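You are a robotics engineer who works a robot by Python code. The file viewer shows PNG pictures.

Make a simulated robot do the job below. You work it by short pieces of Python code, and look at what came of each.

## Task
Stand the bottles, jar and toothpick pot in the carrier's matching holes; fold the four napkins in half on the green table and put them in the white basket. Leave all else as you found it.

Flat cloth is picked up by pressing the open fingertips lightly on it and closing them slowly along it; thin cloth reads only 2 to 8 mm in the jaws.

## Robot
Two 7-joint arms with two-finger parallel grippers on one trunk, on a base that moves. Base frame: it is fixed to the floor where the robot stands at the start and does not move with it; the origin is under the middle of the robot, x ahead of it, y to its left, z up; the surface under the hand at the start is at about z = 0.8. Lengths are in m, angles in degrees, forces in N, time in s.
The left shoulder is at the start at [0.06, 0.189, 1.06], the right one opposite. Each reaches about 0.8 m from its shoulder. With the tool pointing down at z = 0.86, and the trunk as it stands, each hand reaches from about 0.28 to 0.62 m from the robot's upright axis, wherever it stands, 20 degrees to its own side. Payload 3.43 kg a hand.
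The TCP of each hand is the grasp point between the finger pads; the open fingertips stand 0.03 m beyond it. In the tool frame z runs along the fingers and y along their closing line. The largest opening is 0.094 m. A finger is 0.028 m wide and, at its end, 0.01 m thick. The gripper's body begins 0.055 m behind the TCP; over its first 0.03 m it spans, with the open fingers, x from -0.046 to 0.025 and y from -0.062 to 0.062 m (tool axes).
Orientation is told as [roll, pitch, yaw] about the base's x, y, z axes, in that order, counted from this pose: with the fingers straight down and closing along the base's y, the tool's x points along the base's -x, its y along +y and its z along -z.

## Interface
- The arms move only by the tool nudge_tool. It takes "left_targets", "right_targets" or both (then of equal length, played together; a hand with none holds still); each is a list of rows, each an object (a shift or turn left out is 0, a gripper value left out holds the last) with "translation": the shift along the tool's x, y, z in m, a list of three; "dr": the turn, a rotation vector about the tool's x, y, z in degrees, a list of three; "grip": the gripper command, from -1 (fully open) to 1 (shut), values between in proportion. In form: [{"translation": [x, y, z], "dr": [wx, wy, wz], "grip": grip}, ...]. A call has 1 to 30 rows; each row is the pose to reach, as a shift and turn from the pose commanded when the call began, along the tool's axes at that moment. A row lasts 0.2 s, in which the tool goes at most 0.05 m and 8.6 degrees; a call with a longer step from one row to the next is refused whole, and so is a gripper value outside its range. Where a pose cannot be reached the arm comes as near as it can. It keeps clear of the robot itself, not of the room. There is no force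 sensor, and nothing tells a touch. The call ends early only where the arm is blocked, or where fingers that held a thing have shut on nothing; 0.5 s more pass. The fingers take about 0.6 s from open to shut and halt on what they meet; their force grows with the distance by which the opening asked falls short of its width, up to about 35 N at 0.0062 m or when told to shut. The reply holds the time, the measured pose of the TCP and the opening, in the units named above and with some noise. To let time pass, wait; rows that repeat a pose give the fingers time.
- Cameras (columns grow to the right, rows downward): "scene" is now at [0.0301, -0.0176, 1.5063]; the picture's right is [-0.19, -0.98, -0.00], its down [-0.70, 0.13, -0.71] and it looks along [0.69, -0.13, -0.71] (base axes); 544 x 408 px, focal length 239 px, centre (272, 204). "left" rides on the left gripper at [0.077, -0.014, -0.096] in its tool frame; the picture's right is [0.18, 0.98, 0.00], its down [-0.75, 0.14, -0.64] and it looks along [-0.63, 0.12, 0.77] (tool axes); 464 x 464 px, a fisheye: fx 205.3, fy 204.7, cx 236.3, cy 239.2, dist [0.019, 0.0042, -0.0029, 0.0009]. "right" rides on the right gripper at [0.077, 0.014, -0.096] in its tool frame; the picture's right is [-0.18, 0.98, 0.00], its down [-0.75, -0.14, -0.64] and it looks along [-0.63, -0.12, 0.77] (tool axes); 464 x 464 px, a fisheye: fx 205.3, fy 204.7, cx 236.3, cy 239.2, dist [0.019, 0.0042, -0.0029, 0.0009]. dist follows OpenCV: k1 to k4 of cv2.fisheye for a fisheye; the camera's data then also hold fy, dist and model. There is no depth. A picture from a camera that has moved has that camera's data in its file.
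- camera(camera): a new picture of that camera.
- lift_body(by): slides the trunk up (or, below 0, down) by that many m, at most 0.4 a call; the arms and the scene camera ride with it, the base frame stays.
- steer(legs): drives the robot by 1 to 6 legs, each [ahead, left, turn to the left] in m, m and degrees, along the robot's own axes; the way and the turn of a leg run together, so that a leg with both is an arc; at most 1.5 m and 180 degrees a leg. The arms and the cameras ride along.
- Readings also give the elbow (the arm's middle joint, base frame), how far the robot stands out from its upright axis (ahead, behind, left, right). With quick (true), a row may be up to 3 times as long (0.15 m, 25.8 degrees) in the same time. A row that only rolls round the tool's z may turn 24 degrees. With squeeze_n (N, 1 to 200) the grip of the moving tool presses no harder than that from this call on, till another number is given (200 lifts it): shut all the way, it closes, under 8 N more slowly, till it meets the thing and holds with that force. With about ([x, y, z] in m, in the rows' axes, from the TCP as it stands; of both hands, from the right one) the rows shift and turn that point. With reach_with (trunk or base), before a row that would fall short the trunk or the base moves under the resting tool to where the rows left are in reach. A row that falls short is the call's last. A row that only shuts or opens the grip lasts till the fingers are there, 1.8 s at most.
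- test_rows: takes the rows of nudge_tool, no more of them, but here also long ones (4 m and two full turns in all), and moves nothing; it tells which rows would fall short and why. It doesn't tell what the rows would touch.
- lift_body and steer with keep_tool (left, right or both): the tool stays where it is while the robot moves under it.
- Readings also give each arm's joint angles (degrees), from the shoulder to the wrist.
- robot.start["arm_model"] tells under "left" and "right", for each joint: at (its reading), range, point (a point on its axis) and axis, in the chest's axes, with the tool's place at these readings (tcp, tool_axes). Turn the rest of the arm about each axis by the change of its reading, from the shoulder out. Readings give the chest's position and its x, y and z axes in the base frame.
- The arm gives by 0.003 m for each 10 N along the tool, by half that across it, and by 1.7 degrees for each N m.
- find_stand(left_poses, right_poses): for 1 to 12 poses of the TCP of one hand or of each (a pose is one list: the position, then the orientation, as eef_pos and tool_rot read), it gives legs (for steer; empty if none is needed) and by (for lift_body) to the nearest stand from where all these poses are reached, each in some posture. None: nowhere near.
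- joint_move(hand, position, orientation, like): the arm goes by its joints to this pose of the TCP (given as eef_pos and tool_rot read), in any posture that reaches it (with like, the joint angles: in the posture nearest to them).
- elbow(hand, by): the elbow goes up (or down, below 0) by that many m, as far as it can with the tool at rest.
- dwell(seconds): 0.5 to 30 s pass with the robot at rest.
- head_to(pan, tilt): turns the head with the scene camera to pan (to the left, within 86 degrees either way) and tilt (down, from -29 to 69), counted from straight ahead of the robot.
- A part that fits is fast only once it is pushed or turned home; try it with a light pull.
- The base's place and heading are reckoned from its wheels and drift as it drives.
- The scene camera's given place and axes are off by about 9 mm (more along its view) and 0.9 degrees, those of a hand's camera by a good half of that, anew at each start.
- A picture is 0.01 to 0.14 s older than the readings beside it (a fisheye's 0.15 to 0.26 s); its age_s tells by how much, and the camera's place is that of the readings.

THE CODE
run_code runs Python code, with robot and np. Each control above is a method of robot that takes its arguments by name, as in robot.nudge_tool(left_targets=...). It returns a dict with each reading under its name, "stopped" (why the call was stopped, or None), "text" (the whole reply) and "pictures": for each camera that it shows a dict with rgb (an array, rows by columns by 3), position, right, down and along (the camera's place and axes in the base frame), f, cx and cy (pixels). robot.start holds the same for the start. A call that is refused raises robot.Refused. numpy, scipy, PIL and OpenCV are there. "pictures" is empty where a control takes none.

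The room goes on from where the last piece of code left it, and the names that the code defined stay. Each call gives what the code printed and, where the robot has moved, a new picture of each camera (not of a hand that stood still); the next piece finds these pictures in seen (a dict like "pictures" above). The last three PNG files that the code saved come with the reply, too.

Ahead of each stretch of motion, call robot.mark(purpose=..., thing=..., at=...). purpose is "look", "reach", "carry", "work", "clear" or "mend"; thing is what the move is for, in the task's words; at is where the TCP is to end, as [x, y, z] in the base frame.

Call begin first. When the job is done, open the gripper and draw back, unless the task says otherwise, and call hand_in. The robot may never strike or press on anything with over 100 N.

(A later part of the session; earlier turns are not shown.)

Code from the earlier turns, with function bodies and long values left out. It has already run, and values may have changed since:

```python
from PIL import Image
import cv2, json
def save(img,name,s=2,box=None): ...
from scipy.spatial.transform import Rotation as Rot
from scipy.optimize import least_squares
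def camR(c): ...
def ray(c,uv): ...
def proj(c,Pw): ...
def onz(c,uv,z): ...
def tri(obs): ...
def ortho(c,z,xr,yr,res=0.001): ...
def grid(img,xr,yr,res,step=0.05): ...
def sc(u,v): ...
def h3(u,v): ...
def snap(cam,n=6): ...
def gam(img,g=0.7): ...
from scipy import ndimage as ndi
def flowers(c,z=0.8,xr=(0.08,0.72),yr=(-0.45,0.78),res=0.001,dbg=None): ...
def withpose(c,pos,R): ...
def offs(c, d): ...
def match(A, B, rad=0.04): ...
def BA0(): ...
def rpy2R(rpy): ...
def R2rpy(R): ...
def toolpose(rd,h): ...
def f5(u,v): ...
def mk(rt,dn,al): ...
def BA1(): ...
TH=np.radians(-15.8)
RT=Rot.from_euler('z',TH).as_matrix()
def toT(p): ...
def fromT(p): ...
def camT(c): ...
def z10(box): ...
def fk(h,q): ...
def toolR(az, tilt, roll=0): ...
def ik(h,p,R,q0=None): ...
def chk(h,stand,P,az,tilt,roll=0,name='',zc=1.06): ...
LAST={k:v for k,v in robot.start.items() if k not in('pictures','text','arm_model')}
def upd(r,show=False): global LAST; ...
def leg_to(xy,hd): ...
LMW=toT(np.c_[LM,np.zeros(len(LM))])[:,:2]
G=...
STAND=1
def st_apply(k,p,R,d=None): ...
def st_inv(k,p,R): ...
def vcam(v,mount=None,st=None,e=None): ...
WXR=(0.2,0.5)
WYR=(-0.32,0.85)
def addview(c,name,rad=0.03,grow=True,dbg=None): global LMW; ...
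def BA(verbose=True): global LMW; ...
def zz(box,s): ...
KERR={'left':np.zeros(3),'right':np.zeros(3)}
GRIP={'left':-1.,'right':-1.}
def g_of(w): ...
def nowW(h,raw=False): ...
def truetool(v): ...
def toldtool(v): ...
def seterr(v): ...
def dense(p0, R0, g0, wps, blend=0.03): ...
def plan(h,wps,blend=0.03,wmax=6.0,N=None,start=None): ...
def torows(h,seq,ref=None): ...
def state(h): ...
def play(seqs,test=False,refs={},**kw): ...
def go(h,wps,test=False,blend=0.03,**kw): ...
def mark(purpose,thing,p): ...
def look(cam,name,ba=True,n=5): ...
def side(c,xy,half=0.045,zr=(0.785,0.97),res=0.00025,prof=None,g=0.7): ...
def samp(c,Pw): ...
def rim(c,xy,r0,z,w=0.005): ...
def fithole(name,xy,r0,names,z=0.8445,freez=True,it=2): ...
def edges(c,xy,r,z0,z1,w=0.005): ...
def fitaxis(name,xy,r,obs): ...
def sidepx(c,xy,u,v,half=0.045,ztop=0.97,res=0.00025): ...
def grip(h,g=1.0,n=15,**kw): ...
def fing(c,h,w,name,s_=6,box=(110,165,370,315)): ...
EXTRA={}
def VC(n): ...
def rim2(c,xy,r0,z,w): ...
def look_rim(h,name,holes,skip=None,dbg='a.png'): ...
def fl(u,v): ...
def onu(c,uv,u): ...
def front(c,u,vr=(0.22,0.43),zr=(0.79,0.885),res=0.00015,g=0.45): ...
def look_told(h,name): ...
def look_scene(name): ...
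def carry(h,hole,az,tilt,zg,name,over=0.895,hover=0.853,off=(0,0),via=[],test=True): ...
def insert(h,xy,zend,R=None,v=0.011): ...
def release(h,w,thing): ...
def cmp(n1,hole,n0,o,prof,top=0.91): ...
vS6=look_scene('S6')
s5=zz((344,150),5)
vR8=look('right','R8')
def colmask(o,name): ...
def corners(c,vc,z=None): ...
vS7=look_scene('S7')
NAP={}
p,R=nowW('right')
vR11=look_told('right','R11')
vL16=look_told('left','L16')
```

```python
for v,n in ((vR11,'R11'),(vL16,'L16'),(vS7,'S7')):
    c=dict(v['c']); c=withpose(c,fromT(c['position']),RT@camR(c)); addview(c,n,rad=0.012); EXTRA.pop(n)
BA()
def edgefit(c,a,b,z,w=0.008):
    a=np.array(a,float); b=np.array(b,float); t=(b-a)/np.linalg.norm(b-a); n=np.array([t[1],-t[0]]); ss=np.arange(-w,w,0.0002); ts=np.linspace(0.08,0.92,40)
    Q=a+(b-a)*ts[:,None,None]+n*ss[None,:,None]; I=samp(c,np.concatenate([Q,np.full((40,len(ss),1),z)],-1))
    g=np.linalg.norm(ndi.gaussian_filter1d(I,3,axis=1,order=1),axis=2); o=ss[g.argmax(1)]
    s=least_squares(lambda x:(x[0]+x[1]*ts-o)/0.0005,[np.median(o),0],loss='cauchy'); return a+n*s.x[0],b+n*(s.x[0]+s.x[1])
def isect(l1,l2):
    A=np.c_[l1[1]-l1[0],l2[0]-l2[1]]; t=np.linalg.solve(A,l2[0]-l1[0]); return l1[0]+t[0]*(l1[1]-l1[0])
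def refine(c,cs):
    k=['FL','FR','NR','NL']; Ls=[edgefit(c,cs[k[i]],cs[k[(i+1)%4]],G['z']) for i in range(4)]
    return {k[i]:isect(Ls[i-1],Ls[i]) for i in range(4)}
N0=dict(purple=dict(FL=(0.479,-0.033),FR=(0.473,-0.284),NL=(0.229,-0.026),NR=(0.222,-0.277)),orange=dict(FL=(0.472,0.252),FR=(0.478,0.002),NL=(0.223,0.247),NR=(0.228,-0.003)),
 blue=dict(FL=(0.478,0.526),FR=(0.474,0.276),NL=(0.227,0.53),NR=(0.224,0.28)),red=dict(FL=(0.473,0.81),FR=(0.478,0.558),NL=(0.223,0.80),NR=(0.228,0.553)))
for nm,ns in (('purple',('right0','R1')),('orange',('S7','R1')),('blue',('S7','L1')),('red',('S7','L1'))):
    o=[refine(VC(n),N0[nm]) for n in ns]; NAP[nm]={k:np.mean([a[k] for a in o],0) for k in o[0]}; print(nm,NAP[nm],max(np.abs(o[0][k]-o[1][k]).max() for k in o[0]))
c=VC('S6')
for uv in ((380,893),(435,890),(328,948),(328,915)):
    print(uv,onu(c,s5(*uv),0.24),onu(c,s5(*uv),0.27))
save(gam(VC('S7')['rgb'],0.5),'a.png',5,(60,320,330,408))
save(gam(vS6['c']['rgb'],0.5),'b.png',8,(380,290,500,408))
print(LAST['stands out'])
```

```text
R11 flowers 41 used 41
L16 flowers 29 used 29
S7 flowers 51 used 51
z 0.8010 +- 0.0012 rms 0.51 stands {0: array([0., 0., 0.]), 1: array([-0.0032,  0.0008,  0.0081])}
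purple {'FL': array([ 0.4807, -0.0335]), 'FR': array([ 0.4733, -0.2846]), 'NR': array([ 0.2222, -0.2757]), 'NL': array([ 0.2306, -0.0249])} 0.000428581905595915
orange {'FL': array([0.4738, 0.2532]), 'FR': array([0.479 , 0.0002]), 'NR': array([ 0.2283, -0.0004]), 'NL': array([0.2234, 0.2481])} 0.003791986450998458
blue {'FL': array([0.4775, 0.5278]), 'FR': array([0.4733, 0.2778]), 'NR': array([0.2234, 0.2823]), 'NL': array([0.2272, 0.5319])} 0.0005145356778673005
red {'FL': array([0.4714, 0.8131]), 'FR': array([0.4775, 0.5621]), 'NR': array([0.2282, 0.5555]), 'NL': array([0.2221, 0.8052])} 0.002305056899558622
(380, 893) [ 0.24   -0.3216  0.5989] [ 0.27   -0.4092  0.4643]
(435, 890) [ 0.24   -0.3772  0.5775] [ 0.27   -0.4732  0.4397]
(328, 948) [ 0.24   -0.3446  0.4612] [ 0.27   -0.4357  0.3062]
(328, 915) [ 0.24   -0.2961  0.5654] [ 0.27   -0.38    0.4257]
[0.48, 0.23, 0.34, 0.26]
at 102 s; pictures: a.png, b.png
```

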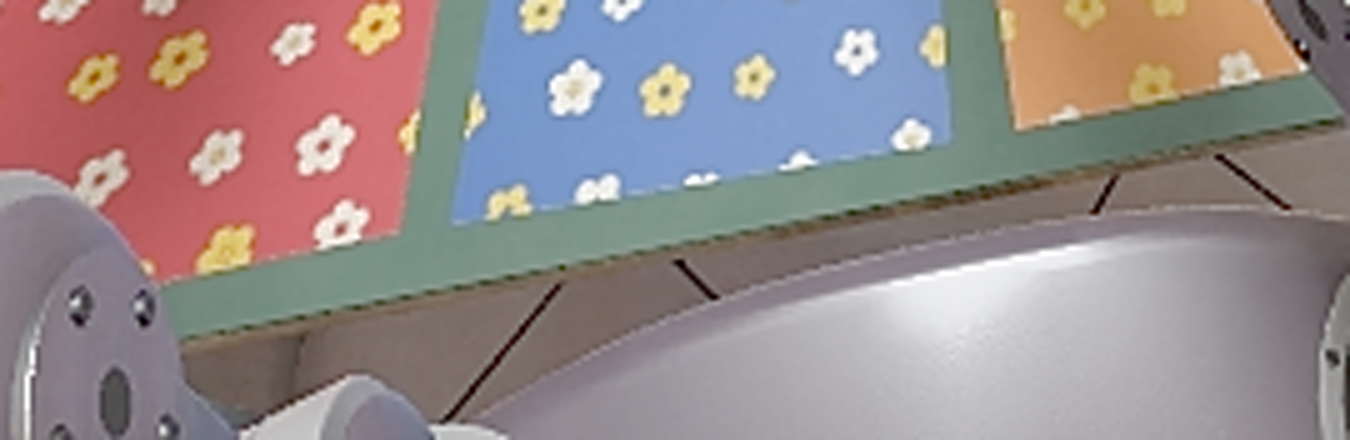

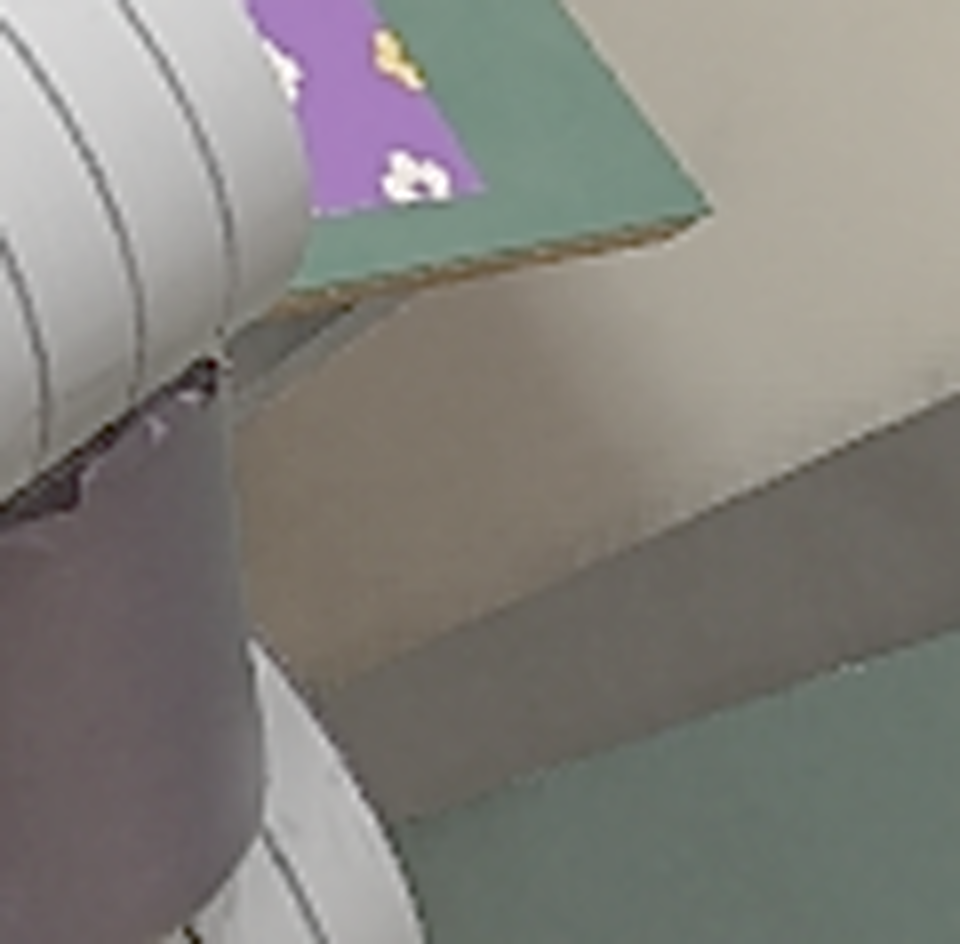

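```python
def baseW():
    x,y,h=LAST['robot x, y, heading']; p,R=st_apply(STAND,toT([x,y,0]),Rot.from_euler('z',np.radians(h)-TH).as_matrix()); return p[:2],np.degrees(np.arctan2(R[1,0],R[0,0]))
def drive(uv,hd=0.0,**kw):
    global STAND
    b,h=baseW(); d=np.array(uv)-b; t=hd-h
    if abs(t)<1.0: t=0.0
    a=np.radians(h+t/2); leg=[float(np.cos(a)*d[0]+np.sin(a)*d[1]),float(-np.sin(a)*d[0]+np.cos(a)*d[1]),float(t)]
    r=upd(robot.steer(legs=[leg],**kw))
    b,h=baseW(); x,y,_=LAST['robot x, y, heading']; raw=toT([x,y,0])[:2]; k=STAND+1
    G['piv'][k]=raw; G['stand'][k]=np.r_[b-raw,G['stand'][STAND][2]]; STAND=k
    print('leg',np.round(leg,3),'base',baseW(),LAST['stands out']); return r
print(baseW())
mark('reach','purple napkin',[0.47,-0.245,0.83])
r=drive((-0.10,-0.09))
c,_=snap('scene'); vS9=addview(c,'S9',rad=0.02,grow=False)
c,_=snap('left'); vL17=addview(c,'L17',rad=0.02,grow=False)
c,_=snap('right'); vR12=addview(c,'R12',rad=0.02,grow=False)
BA(); seterr(vL17); seterr(vR12); print(baseW())
save(gam(vR12['c']['rgb'],.5)[::-1,::-1],'a.png',2)
```

```text
(array([-0.0033,  0.2861]), np.float64(0.16300647414149252))
leg [-0.098 -0.376  0.   ] base (array([-0.0995, -0.0885]), np.float64(-0.13699352585850483)) [0.48, 0.23, 0.34, 0.26]
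S9 flowers 48 used 48
L17 flowers 60 used 60
R12 flowers 32 used 32
z 0.8015 +- 0.0011 rms 0.5 stands {0: array([0., 0., 0.]), 1: array([-0.0032,  0.0004,  0.0081]), 2: array([-0.0006, -0.0015,  0.011 ])}
left true [0.3338 0.2093 0.9926] err mm [ 0.7742  1.8524 -0.0129] deg [ 0.0111 -0.0341  0.0867]
right true [ 0.3343 -0.2415  0.9879] err mm [ 0.1336 -0.9179 -0.1252] deg [-0.0587  0.0776 -0.0755]
(array([-0.0999, -0.0899]), np.float64(0.027832997754194608))
at 105 s; pictures: scene, right, left, a.png
```

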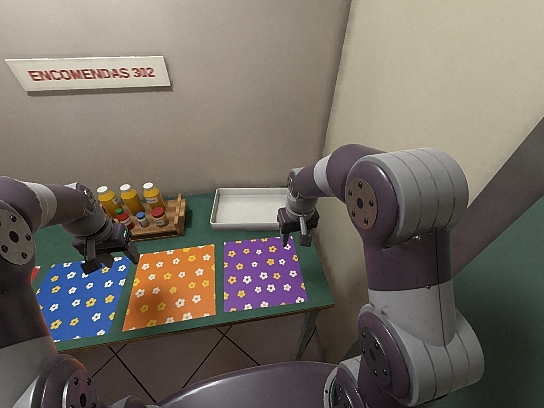

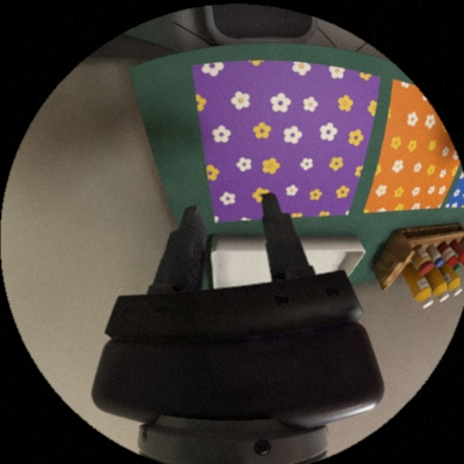

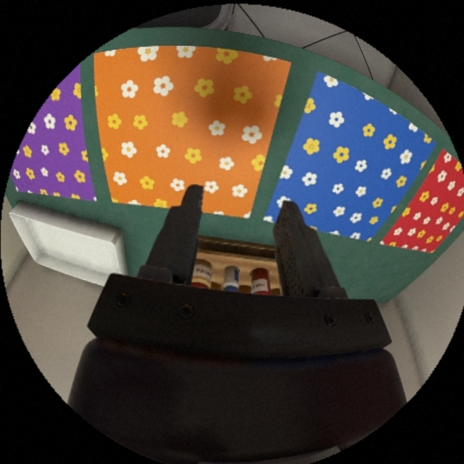

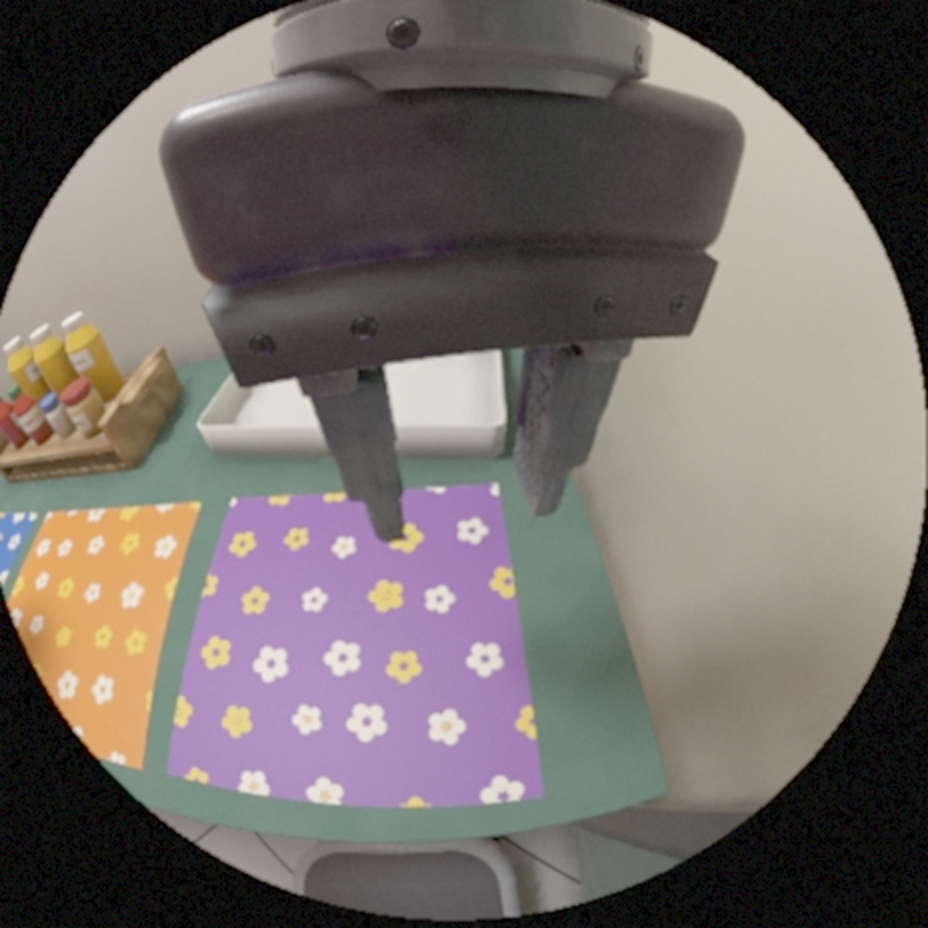

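```python
for z in (0.1,0.2,0.3):
    print(z,'front',onz(VC('R12'),(262,43),z),'right',onz(VC('R12'),(205,10),z),'left',onz(VC('R12'),(317,20),z),'L',onz(VC('L17'),(236,8),z),onz(VC('L17'),(200,30),z))
SH={'left':0.189,'right':-0.189}
def armaz(h,p):
    b,_=baseW(); return np.degrees(np.arctan2(p[1]-b[1]-SH[h],p[0]-b[0]-0.06))
def frame(cs):
    cen=np.mean([cs[k] for k in cs],0); eu=(cs['FL']+cs['FR']-cs['NL']-cs['NR']); eu/=np.linalg.norm(eu); return cen,eu,np.array([-eu[1],eu[0]])
ZC=0.8012
def tcp_for_low(xy,zlow,R):   # TCP so that the tip centre is over xy and the lowest tip corner at zlow
    low=min((R@np.array([x,0,0.03]))[2] for x in (-0.014,0.014)); t=R@np.array([0,0,0.03]); return np.array([xy[0]-t[0],xy[1]-t[1],zlow-low])
cen,eu,ev=frame(NAP['purple'])
for h,sg in (('left',1),('right',-1)):
    for a,b,z,t in ((0.118,0.098,0.83,0),(0.118,0.08,0.83,0),(0,0.08,0.92,12),(-0.108,0.08,0.84,30),(0,0.098,0.83,0)):
        p=np.r_[cen+a*eu+sg*b*ev,z]; chk(h,baseW()[0],p,round(armaz(h,p)),t,zc=LAST['chest position'][2])
```

```text
0.1 front [ 0.103  -0.0815  0.1   ] right [-0.0743 -0.2947  0.1   ] left [-0.0228  0.1623  0.1   ] L [-0.0397  0.123   0.1   ] [ 0.0815 -0.0011  0.1   ]
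0.2 front [ 0.1173 -0.097   0.2   ] right [-0.0419 -0.2884  0.2   ] left [0.0043 0.1218 0.2   ] L [-0.0096  0.13    0.2   ] [0.0992 0.0187 0.2   ]
0.3 front [ 0.1316 -0.1125  0.3   ] right [-0.0094 -0.2821  0.3   ] left [0.0315 0.0813 0.3   ] L [0.0205 0.1371 0.3   ] [0.1168 0.0385 0.3   ]
 left [ 0.473  -0.0608  0.83  ] -17 0 err 0.0 [-17.  63.   2.  61.  -0.  53.   0.]
 left [ 0.4724 -0.0788  0.83  ] -19 0 err 0.0 [-19.  65.   2.  59.   0.  55.   0.]
 left [ 0.3545 -0.0747  0.92  ] -24 12 err 0.0 [-24.  24.  16. 101.   0.  27.  -0.]
 left [ 0.2465 -0.0709  0.84  ] -31 30 err 0.0 [-30.  10.  45. 121.  -1. -25.   0.]
 left [ 0.3551 -0.0567  0.83  ] -22 0 err 0.0 [-22.  40.  16.  92.   0.  32.  -1.]
 right [ 0.4662 -0.2567  0.83  ] 3 0 err 0.0 [-2. 56.  6. 72.  0. 46. -1.]
 right [ 0.4668 -0.2387  0.83  ] 5 0 err 0.0 [-4. 56.  6. 71.  0. 47. -1.]
 right [ 0.3489 -0.2346  0.92  ] 7 12 err 0.0 [ -6.  17.  19. 109.   0.  23.  -1.]
 right [ 0.241  -0.2308  0.84  ] 10 30 err 0.0 [ -9.  -1.  55. 126.  -1. -30.   0.]
 right [ 0.3483 -0.2526  0.83  ] 4 0 err 0.0 [-4. 34. 20. 99.  0. 27. -0.]
at 105 s; pictures: none, as the robot has not moved
```

```python
HS=(('left',1),('right',-1))
def yaw_of(eu): return np.degrees(np.arctan2(eu[1],eu[0]))
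def leanR(h,p,yaw,tilt):
    a=np.radians(armaz(h,p)); return Rot.from_rotvec(np.radians(tilt)*np.array([np.sin(a),-np.cos(a),0])).as_matrix()@toolR(yaw,0)
def both(wps,test=False,blend=0.03,**kw):
    n=max(len(plan(h,wps[h],blend)) for h in wps); return play({h:plan(h,wps[h],blend,N=n) for h in wps},test,**kw)
cen,eu,ev=frame(NAP['purple']); yaw=yaw_of(eu); W0=0.05
KERR['left']=np.array([0,0.001,-0.0015]); KERR['right']=np.array([-0.001,-0.001,-0.0015]); RERR={'left':np.eye(3),'right':np.eye(3)}
PIN={h:cen+0.117*eu+sg*0.094*ev for h,sg in HS}
wps={h:[dict(p=np.r_[PIN[h],0.858],R=toolR(yaw,0),g=g_of(W0),v=0.04)] for h,sg in HS}
both({h:wps[h]+[dict(p=np.r_[PIN[h],0.828]),dict(p=np.r_[cen+0.117*eu+sg*0.078*ev,0.828])] for h,sg in HS},test=True)
```

```text
11 every row is in reach
at 105 s; pictures: scene
```

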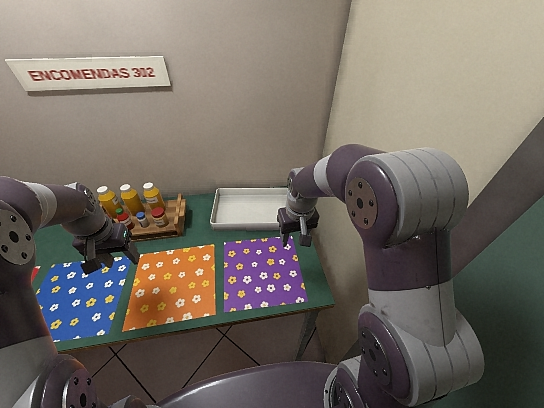

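```python
mark('reach','purple napkin',np.r_[PIN['right'],0.83])
r=both(wps)
c,_=snap('left'); vL18=addview(c,'L18',rad=0.012,grow=False)
c,_=snap('right'); vR13=addview(c,'R13',rad=0.012,grow=False)
BA(); seterr(vL18); seterr(vR13)
def two(a='a.png',g=0.7,s=2,box=(0,0,464,330)):
    ims=[gam(snap(h,3)[0]['rgb'],g)[box[1]:box[3],box[0]:box[2]][::-1,::-1] for h in ('left','right')]; save(np.hstack(ims),a,s)
two()
```

```text
left W [ 0.472  -0.0646  0.8576] tilt 0.1 az 42.9 w 0.0498 q [-18.3, 55.7, 10.4, 57.3, -0.2, 56.4, 16.3] zc 1.0629
right W [ 0.4659 -0.2518  0.8576] tilt 0.2 az -118.6 w 0.0486 q [-2.9, 49.3, 11.1, 70.1, -0.3, 49.5, 5.3] zc 1.0629
L18 flowers 11 used 11
R13 flowers 8 used 8
z 0.8017 +- 0.0010 rms 0.5 stands {0: array([0., 0., 0.]), 1: array([-0.0033,  0.0003,  0.0081]), 2: array([-0.0008, -0.0017,  0.0103])}
left true [ 0.4725 -0.0658  0.8585] err mm [ 0.4884  0.4459 -0.5592] deg [ 0.0081 -0.0426  0.1361]
right true [ 0.4649 -0.2548  0.859 ] err mm [-1.4436 -2.821  -0.0295] deg [-0.0458 -0.0988 -0.0521]
at 108 s; pictures: scene, right, left, a.png
```

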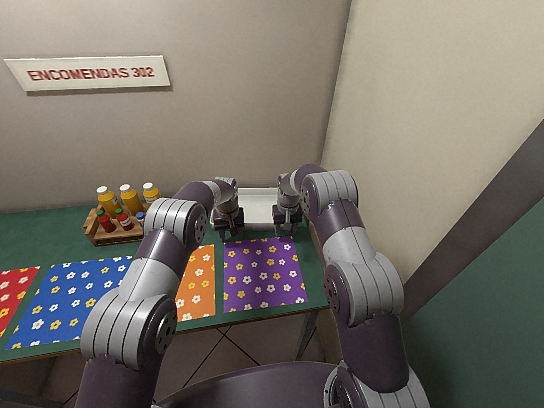

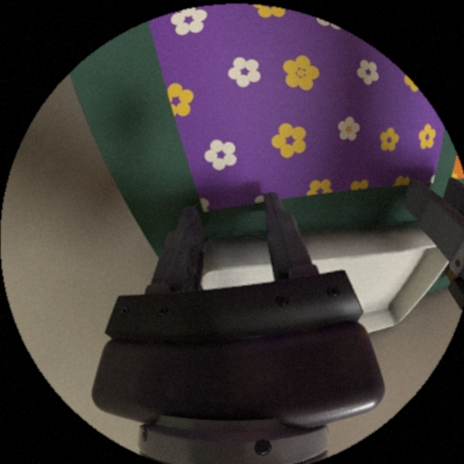

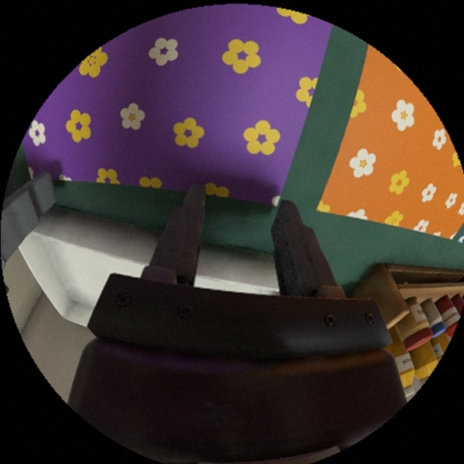

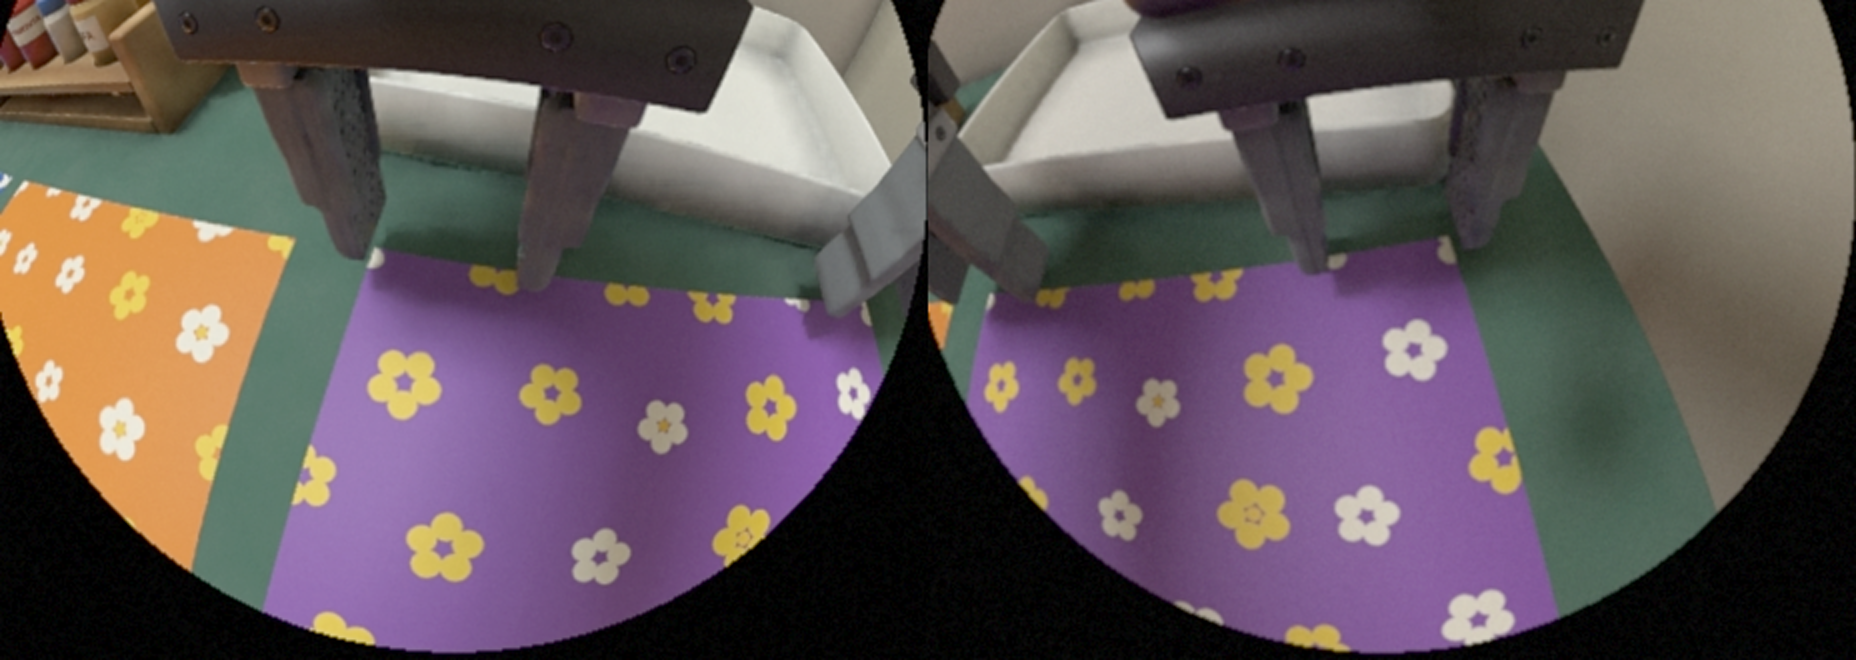

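```python
CMD={}
_play=play
def play(seqs,test=False,refs={},**kw):
    r=_play(seqs,test,refs,**kw)
    if not test:
        for h,s in seqs.items(): CMD[h]=s[-1][:2]; print(h,'off cmd mm',((nowW(h)[0]-CMD[h][0])*1e3).round(1))
    return r
RV=toolR(yaw,0)
r=play({h:[(np.r_[PIN[h],z],RV,GRIP[h]) for z in (0.849,0.839,0.833,0.8295)] for h,sg in HS})
two(s=3,box=(90,110,390,300))
```

```text
left W [ 0.4721 -0.0654  0.8352] tilt 0.4 az -16.8 w 0.0495 q [-18.2, 59.8, 8.6, 58.0, 0.0, 53.3, 16.1] zc 1.0675
right W [ 0.4656 -0.2517  0.8365] tilt 0.2 az -13.8 w 0.0486 q [-3.0, 51.8, 13.9, 67.0, 0.0, 47.1, 4.7] zc 1.0675
left off cmd mm [ 0.2 -0.6  5.7]
right off cmd mm [0.2 1.  7. ]
at 109 s; pictures: scene, right, left, a.png
```

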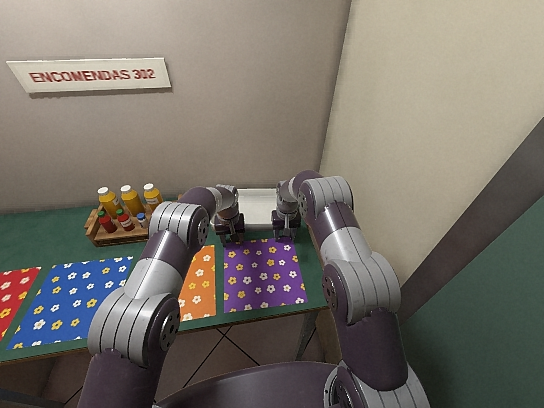

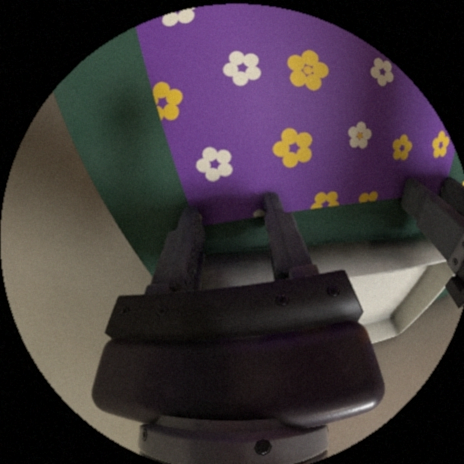

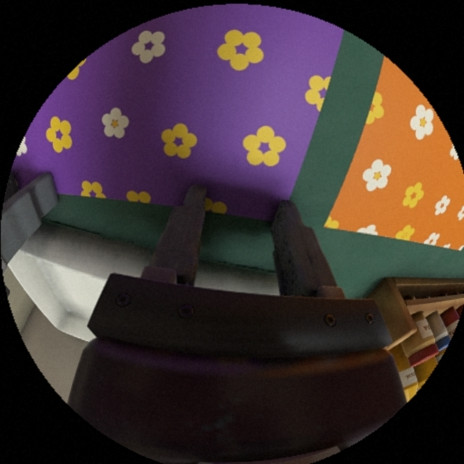

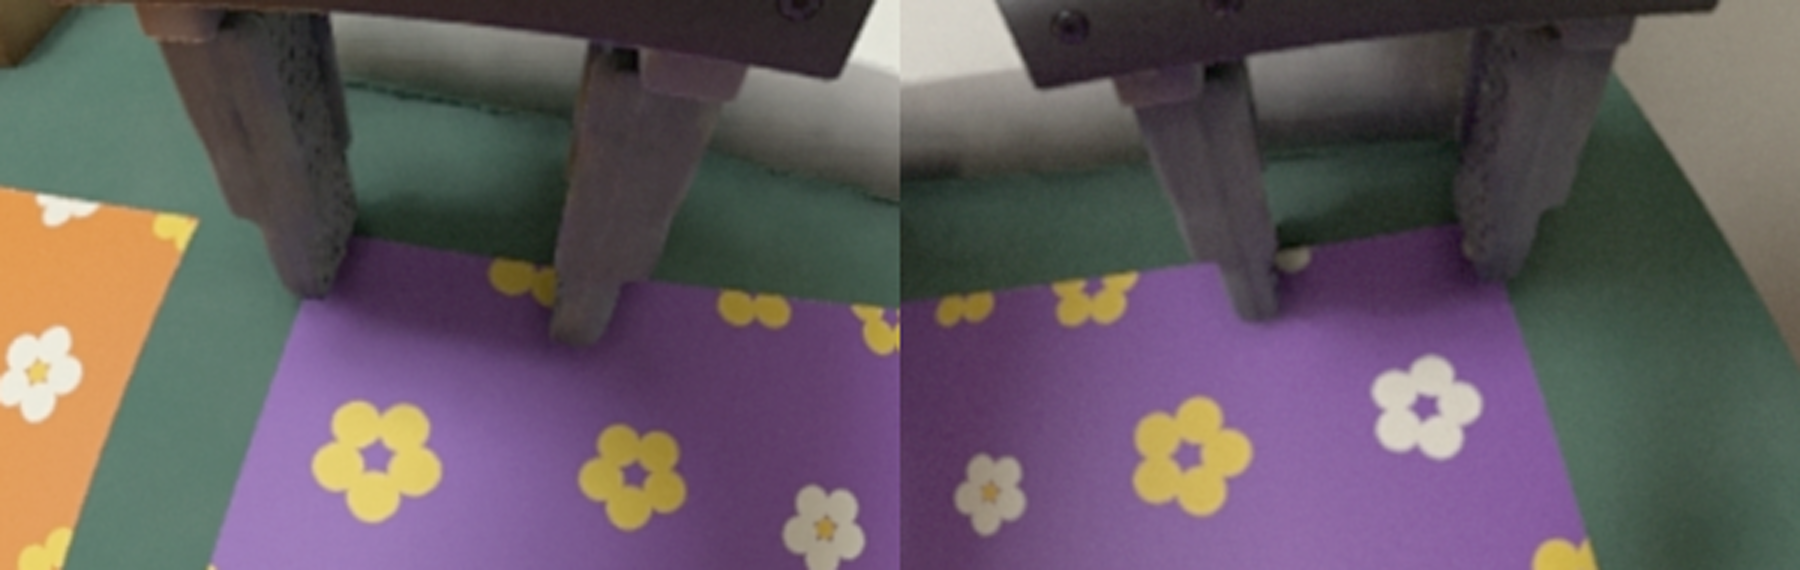

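```python
def loc(h,name,rad=0.012,skip=None,z=None):
    c,_=snap(h,4); v=dict(c=camT(c),cam=h,stand=STAND,obs=[],e=np.zeros(6),name=name)
    f=[a for a in flowers(vcam(v),G['z'],WXR,WYR) if skip is None or not skip(a[0])]
    A=np.array([p[:2] for p,_ in f]); idx,Q=match(A,LMW,rad); ok=idx>=0
    L=np.c_[LMW[idx[ok]],np.full(ok.sum(),G['z'])]; uv=np.array([u for _,u in f])[ok]
    s=least_squares(lambda e:np.r_[((proj(vcam(v,e=e),L)-uv)/0.15).ravel(),e[:3]/0.003,e[3:]/0.004],v['e'],loss='soft_l1',x_scale=1e-3); v['e']=s.x; EXTRA[name]=vcam(v)
    print(name,ok.sum(),'of',len(f),'res',np.abs(s.fun[:-6]).mean().round(2),'true',truetool(v)[0],'told',toldtool(v)[0]); return v
vL19=loc('left','L19'); vR14=loc('right','R14'); print(r['text'])
```

```text
L19 9 of 9 res 0.37 true [ 0.4719 -0.0647  0.8353] told [ 0.4715 -0.0656  0.8358]
R14 6 of 6 res 0.78 true [ 0.4654 -0.252   0.837 ] told [ 0.4669 -0.2495  0.8366]
clock: 109.2
left_eef_pos: [0.4357, -0.1961, 0.8358]
left_tool_rot: [-0.1, -0.3, -18.5]
left_width: 0.0495
left_joint angles: [-18.2, 59.8, 8.6, 58.0, 0.0, 53.3, 16.1]
left_elbow: [0.238, -0.06, 1.1741]
right_eef_pos: [0.3797, -0.3704, 0.8365]
right_tool_rot: [0.0, -0.1, -18.0]
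right_width: 0.0486
right_joint angles: [-3.0, 51.8, 13.9, 67.0, 0.0, 47.1, 4.7]
right_elbow: [0.1619, -0.3191, 1.2002]
left joints allow a turn about the tool's z of: [180.0, -150.0]
right joints allow a turn about the tool's z of: [160.0, -170.0]
trunk travel left (down, up): [-0.635, 0.355]
robot x, y, heading: [-0.1196, -0.0581, -16.4]
stands out: [0.62, 0.23, 0.27, 0.26]
chest position: [-0.1177, -0.0558, 1.0675]
chest axes: [[0.9596, -0.2814, -0.0003], [0.2814, 0.9596, -0.0001], [0.0003, 0.0001, 1.0]]
head pan, tilt: [-10.9, 45.1]
at 109 s; pictures: none, as the robot has not moved
```

```python
def pinch(pts0,pts1,zs,Rs,w0,n=7):
    seqs={}
    for h in pts0:
        s=[(np.r_[pts0[h],zs[h]],Rs[h],g_of(w0))] if abs(CMD[h][0][2]-zs[h])>0.001 else []
        for k in range(1,n+1):
            f=k/n; s.append((np.r_[pts0[h]+(pts1[h]-pts0[h])*f,zs[h]],Rs[h],g_of(w0*(1-f))))
        s.append(s[-1]); seqs[h]=s
    return play(seqs,refs=dict(CMD),squeeze_n=200)
mark('work','purple napkin',np.r_[PIN['right'],0.835])
P1={h:cen+0.117*eu+sg*0.078*ev for h,sg in HS}
r=pinch(PIN,P1,{'left':0.8335,'right':0.8345},{'left':RV,'right':RV},W0)
two(s=3,box=(90,80,390,300))
```

```text
left W [ 0.472  -0.08    0.8353] tilt 0.3 az 98.6 w 0.0 q [-19.7, 61.1, 7.7, 56.2, -0.3, 55.1, 17.7] zc 1.0669
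right W [ 0.4663 -0.2376  0.8363] tilt 0.3 az -9.9 w 0.0 q [-4.7, 51.6, 13.9, 67.0, -0.1, 47.2, 6.7] zc 1.0669
left off cmd mm [0.6 0.8 1.8]
right off cmd mm [ 0.4 -1.   1.8]
at 111 s; pictures: scene, right, left, a.png
```

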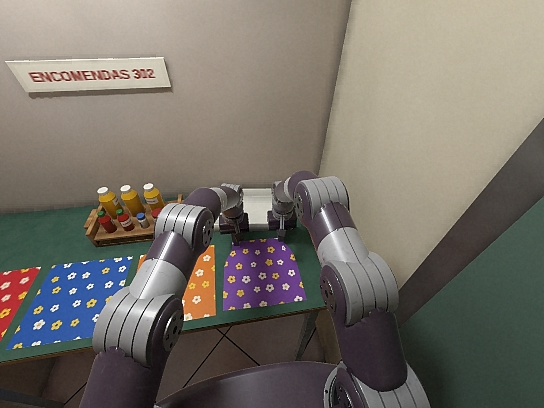

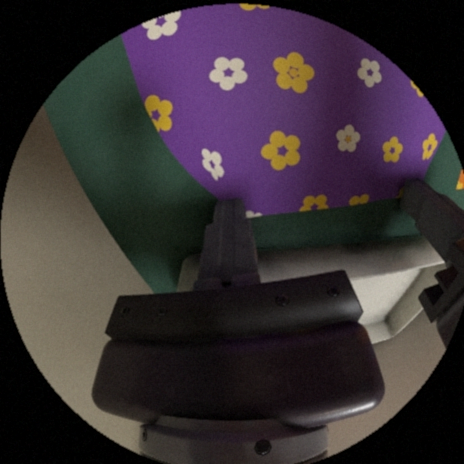

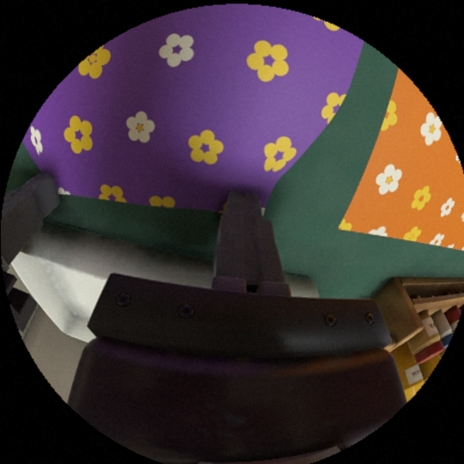

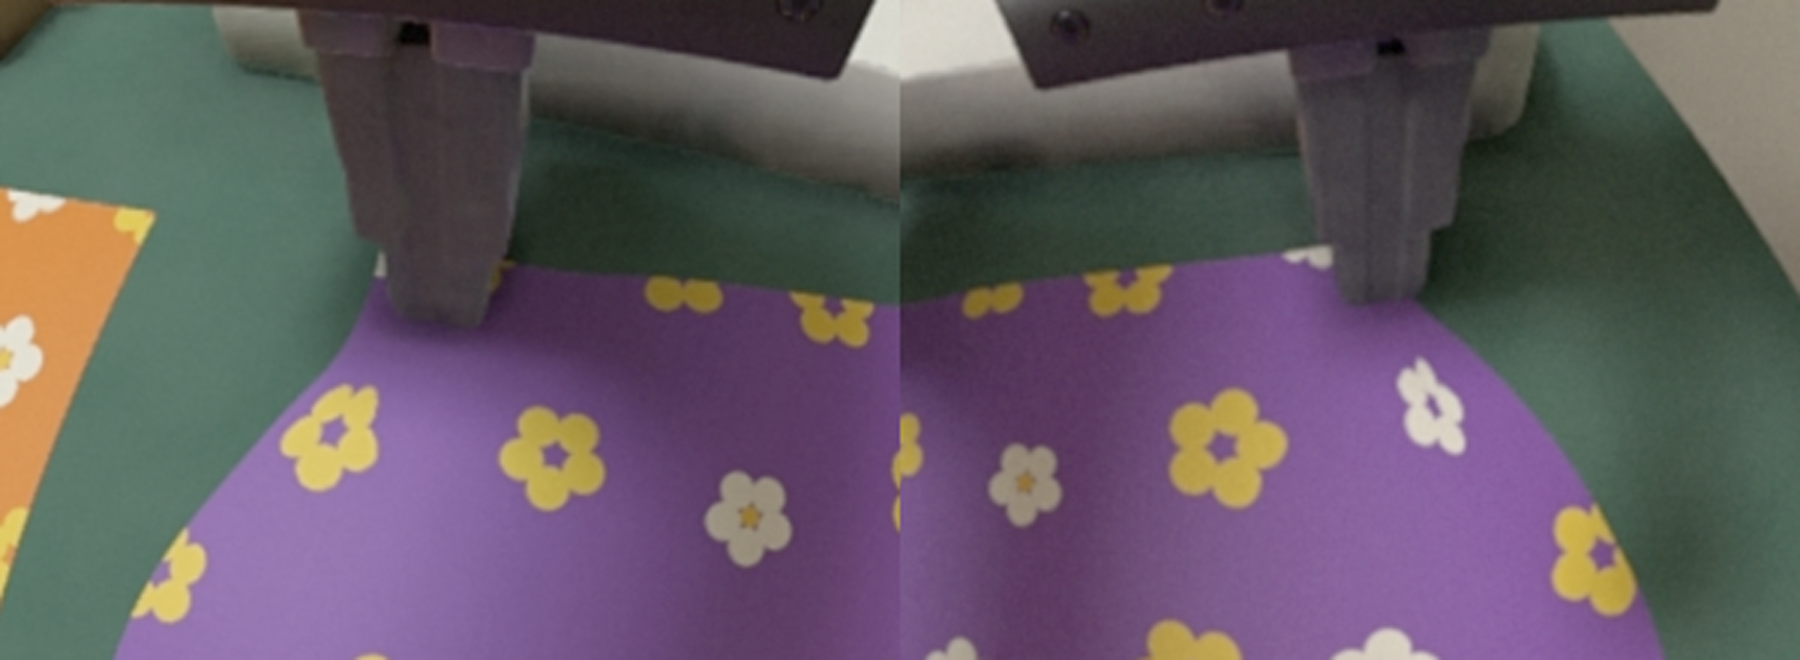

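```python
def arcpose(h,sg,th,b=0.078,A=0.112,H=0.085,tilt=28,a0=0.005):
    # th 0..1 over the fold's arc
    a=a0+A*np.cos(np.pi*th); z=0.806+H*np.sin(np.pi*th); xy=cen+a*eu+sg*b*ev
    R=leanR(h,xy,yaw,tilt*th); return tcp_for_low(xy,z,R),R
r=play({h:[(*arcpose(h,sg,t),1.0) for t in (0.03,0.08,0.14,0.18)] for h,sg in HS},refs=dict(CMD))
two(s=3,box=(90,80,390,300))
```

```text
left W [ 0.4508 -0.0797  0.882 ] tilt 4.8 az -17.5 w 0.0 q [-20.5, 46.6, 12.2, 69.4, -0.3, 46.9, 18.5] zc 1.0669
right W [ 0.4461 -0.2363  0.8826] tilt 5.4 az 9.4 w 0.0 q [-4.9, 38.4, 17.3, 78.5, 0.6, 40.4, 6.2] zc 1.0669
left off cmd mm [-0.6 -0.4 -0.6]
right off cmd mm [ 0.2 -0.  -0.1]
at 112 s; pictures: scene, right, left, a.png
```

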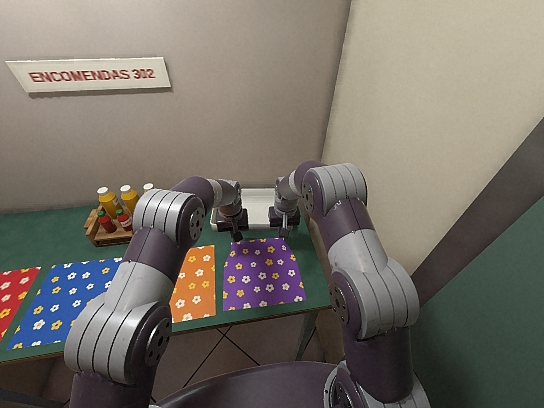

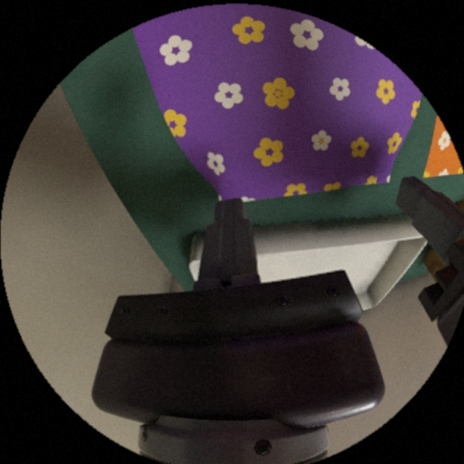

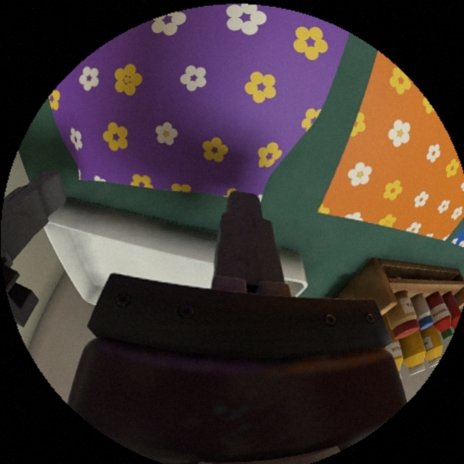

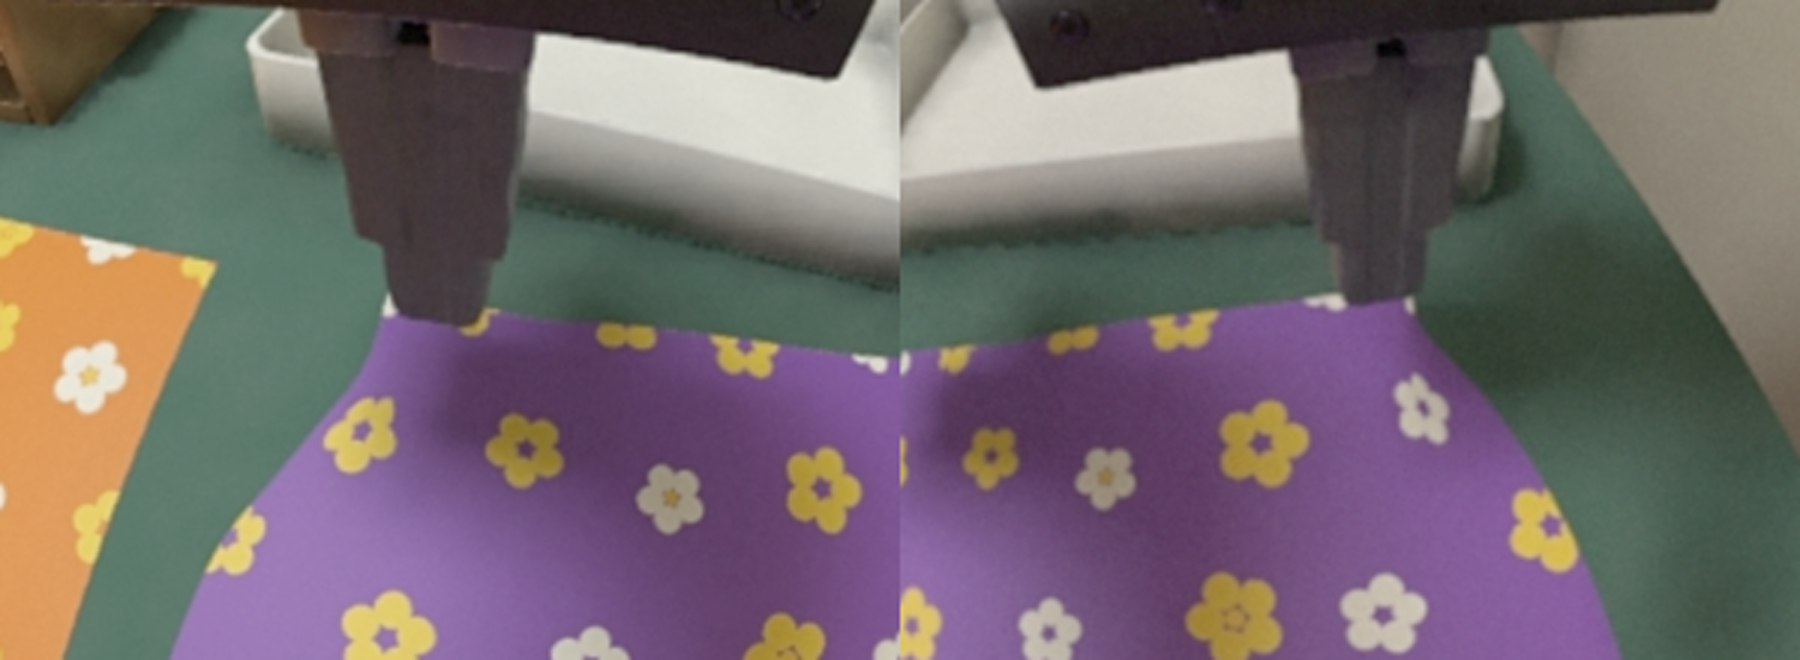

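```python
vL20=look_told('left','L20'); vR15=look_told('right','R15')
xr=(0.33,0.51); yr=(-0.31,0.0); res=0.0004
Image.fromarray(np.vstack([grid(gam(ortho(VC(n),G['z'],xr,yr,res)),xr,yr,res,0.05) for n in ('L20','R15','R12')])).save('a.png')
save(np.hstack([gam(vL20['c']['rgb'],.6)[100:220,20:140][::-1,::-1],gam(vR15['c']['rgb'],.6)[100:220,330:450][::-1,::-1]]),'b.png',7)
```

```text
at 112 s; pictures: a.png, b.png
```

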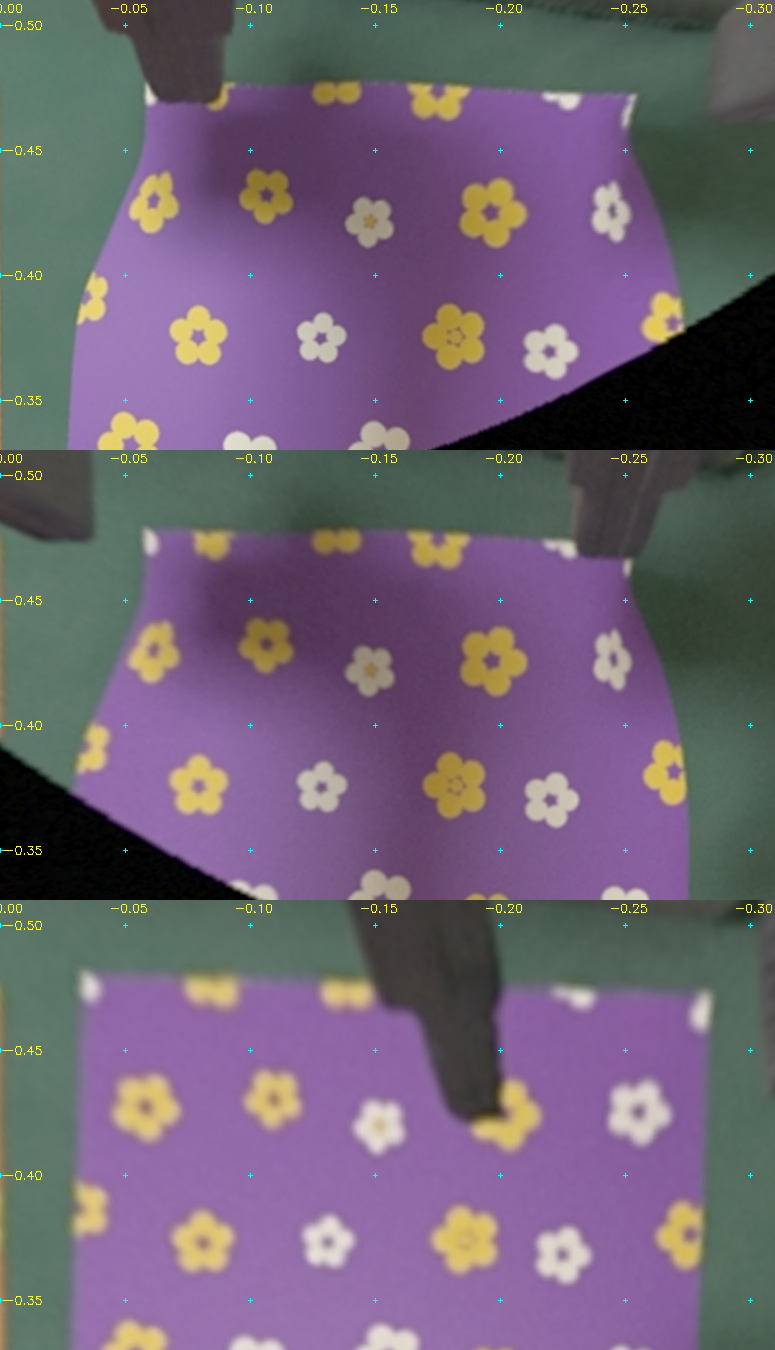

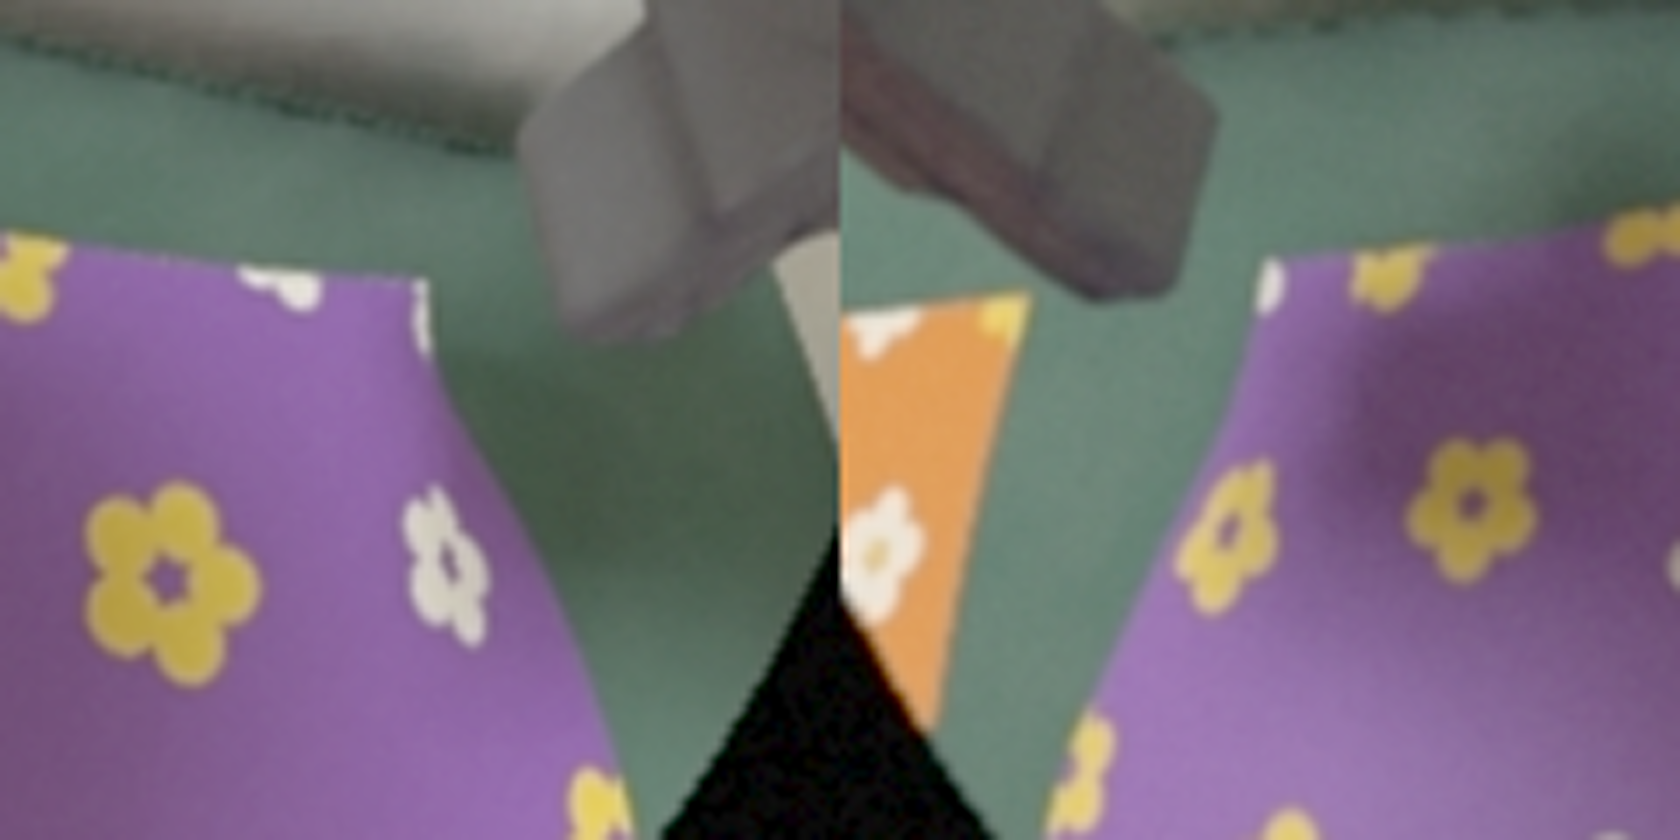

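```python
def cornerpin(corner,azd,D,offA=0.0,sgA=1):
    # azd: outward direction of the finger's width; TCP so that the fingers overlap the corner by D
    a=np.radians(azd); o=np.array([np.cos(a),np.sin(a)]); n=np.array([-o[1],o[0]])
    return np.array(corner)-(D-0.014)*o+offA*sgA*n
CL,CR=np.array([0.478,-0.058]),np.array([0.472,-0.2545])
PIN={'left':cornerpin(CL,45,0.018),'right':cornerpin(CR,-50,0.014,-0.004)}; RP={'left':toolR(45,0),'right':toolR(-50,0)}; WO={'left':0.048,'right':0.041}
wps={h:[dict(p=np.r_[PIN[h]-[0.006,0],0.872],R=RP[h],g=g_of(WO[h]),v=0.03,b=0.01),dict(p=np.r_[PIN[h],0.846],v=0.015)] for h,sg in HS}
both(wps,test=True)
mark('mend','purple napkin',np.r_[PIN['right'],0.832])
r=both(wps)
vL21=look_told('left','L21'); vR16=look_told('right','R16')
def footprint(names,xr,yr,res=0.0003,z=None,out='a.png'):
    ims=[]
    for n in names:
        im=grid(gam(ortho(VC(n),G['z'] if z is None else z,xr,yr,res)),xr,yr,res,0.05)
        for h,sg in HS:
            p,R=nowW(h); w=LAST[h+'_width']/2
            for sy in (-1,1):
                for t,col in ((0.008,(0,255,0)),):
                    q=np.array([[x,sy*y,0.03] for x,y in ((0.014,w),(0.014,w+t),(-0.014,w+t),(-0.014,w))])@R.T+p
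                    cv2.polylines(im,[np.c_[(yr[1]-q[:,1])/res,(xr[1]-q[:,0])/res].round().astype(np.int32)],True,col,1)
        ims.append(im)
    Image.fromarray(np.vstack(ims)).save(out)
footprint(['L21','R16','L20'],(0.40,0.53),(-0.32,0.02))
```

```text
11 every row is in reach
left W [ 0.4752 -0.0613  0.8463] tilt 0.2 az 2.6 w 0.048 q [-17.7, 58.8, 8.7, 57.4, -0.1, 55.0, 62.6] zc 1.0672
right W [ 0.469  -0.2566  0.8509] tilt 0.5 az -18.6 w 0.0408 q [-2.6, 50.3, 13.7, 66.8, -0.2, 48.8, 53.1] zc 1.0672
left off cmd mm [ 0.  -0.4  0.3]
right off cmd mm [0.1 0.4 4.9]
at 115 s; pictures: scene, right, left, a.png
```

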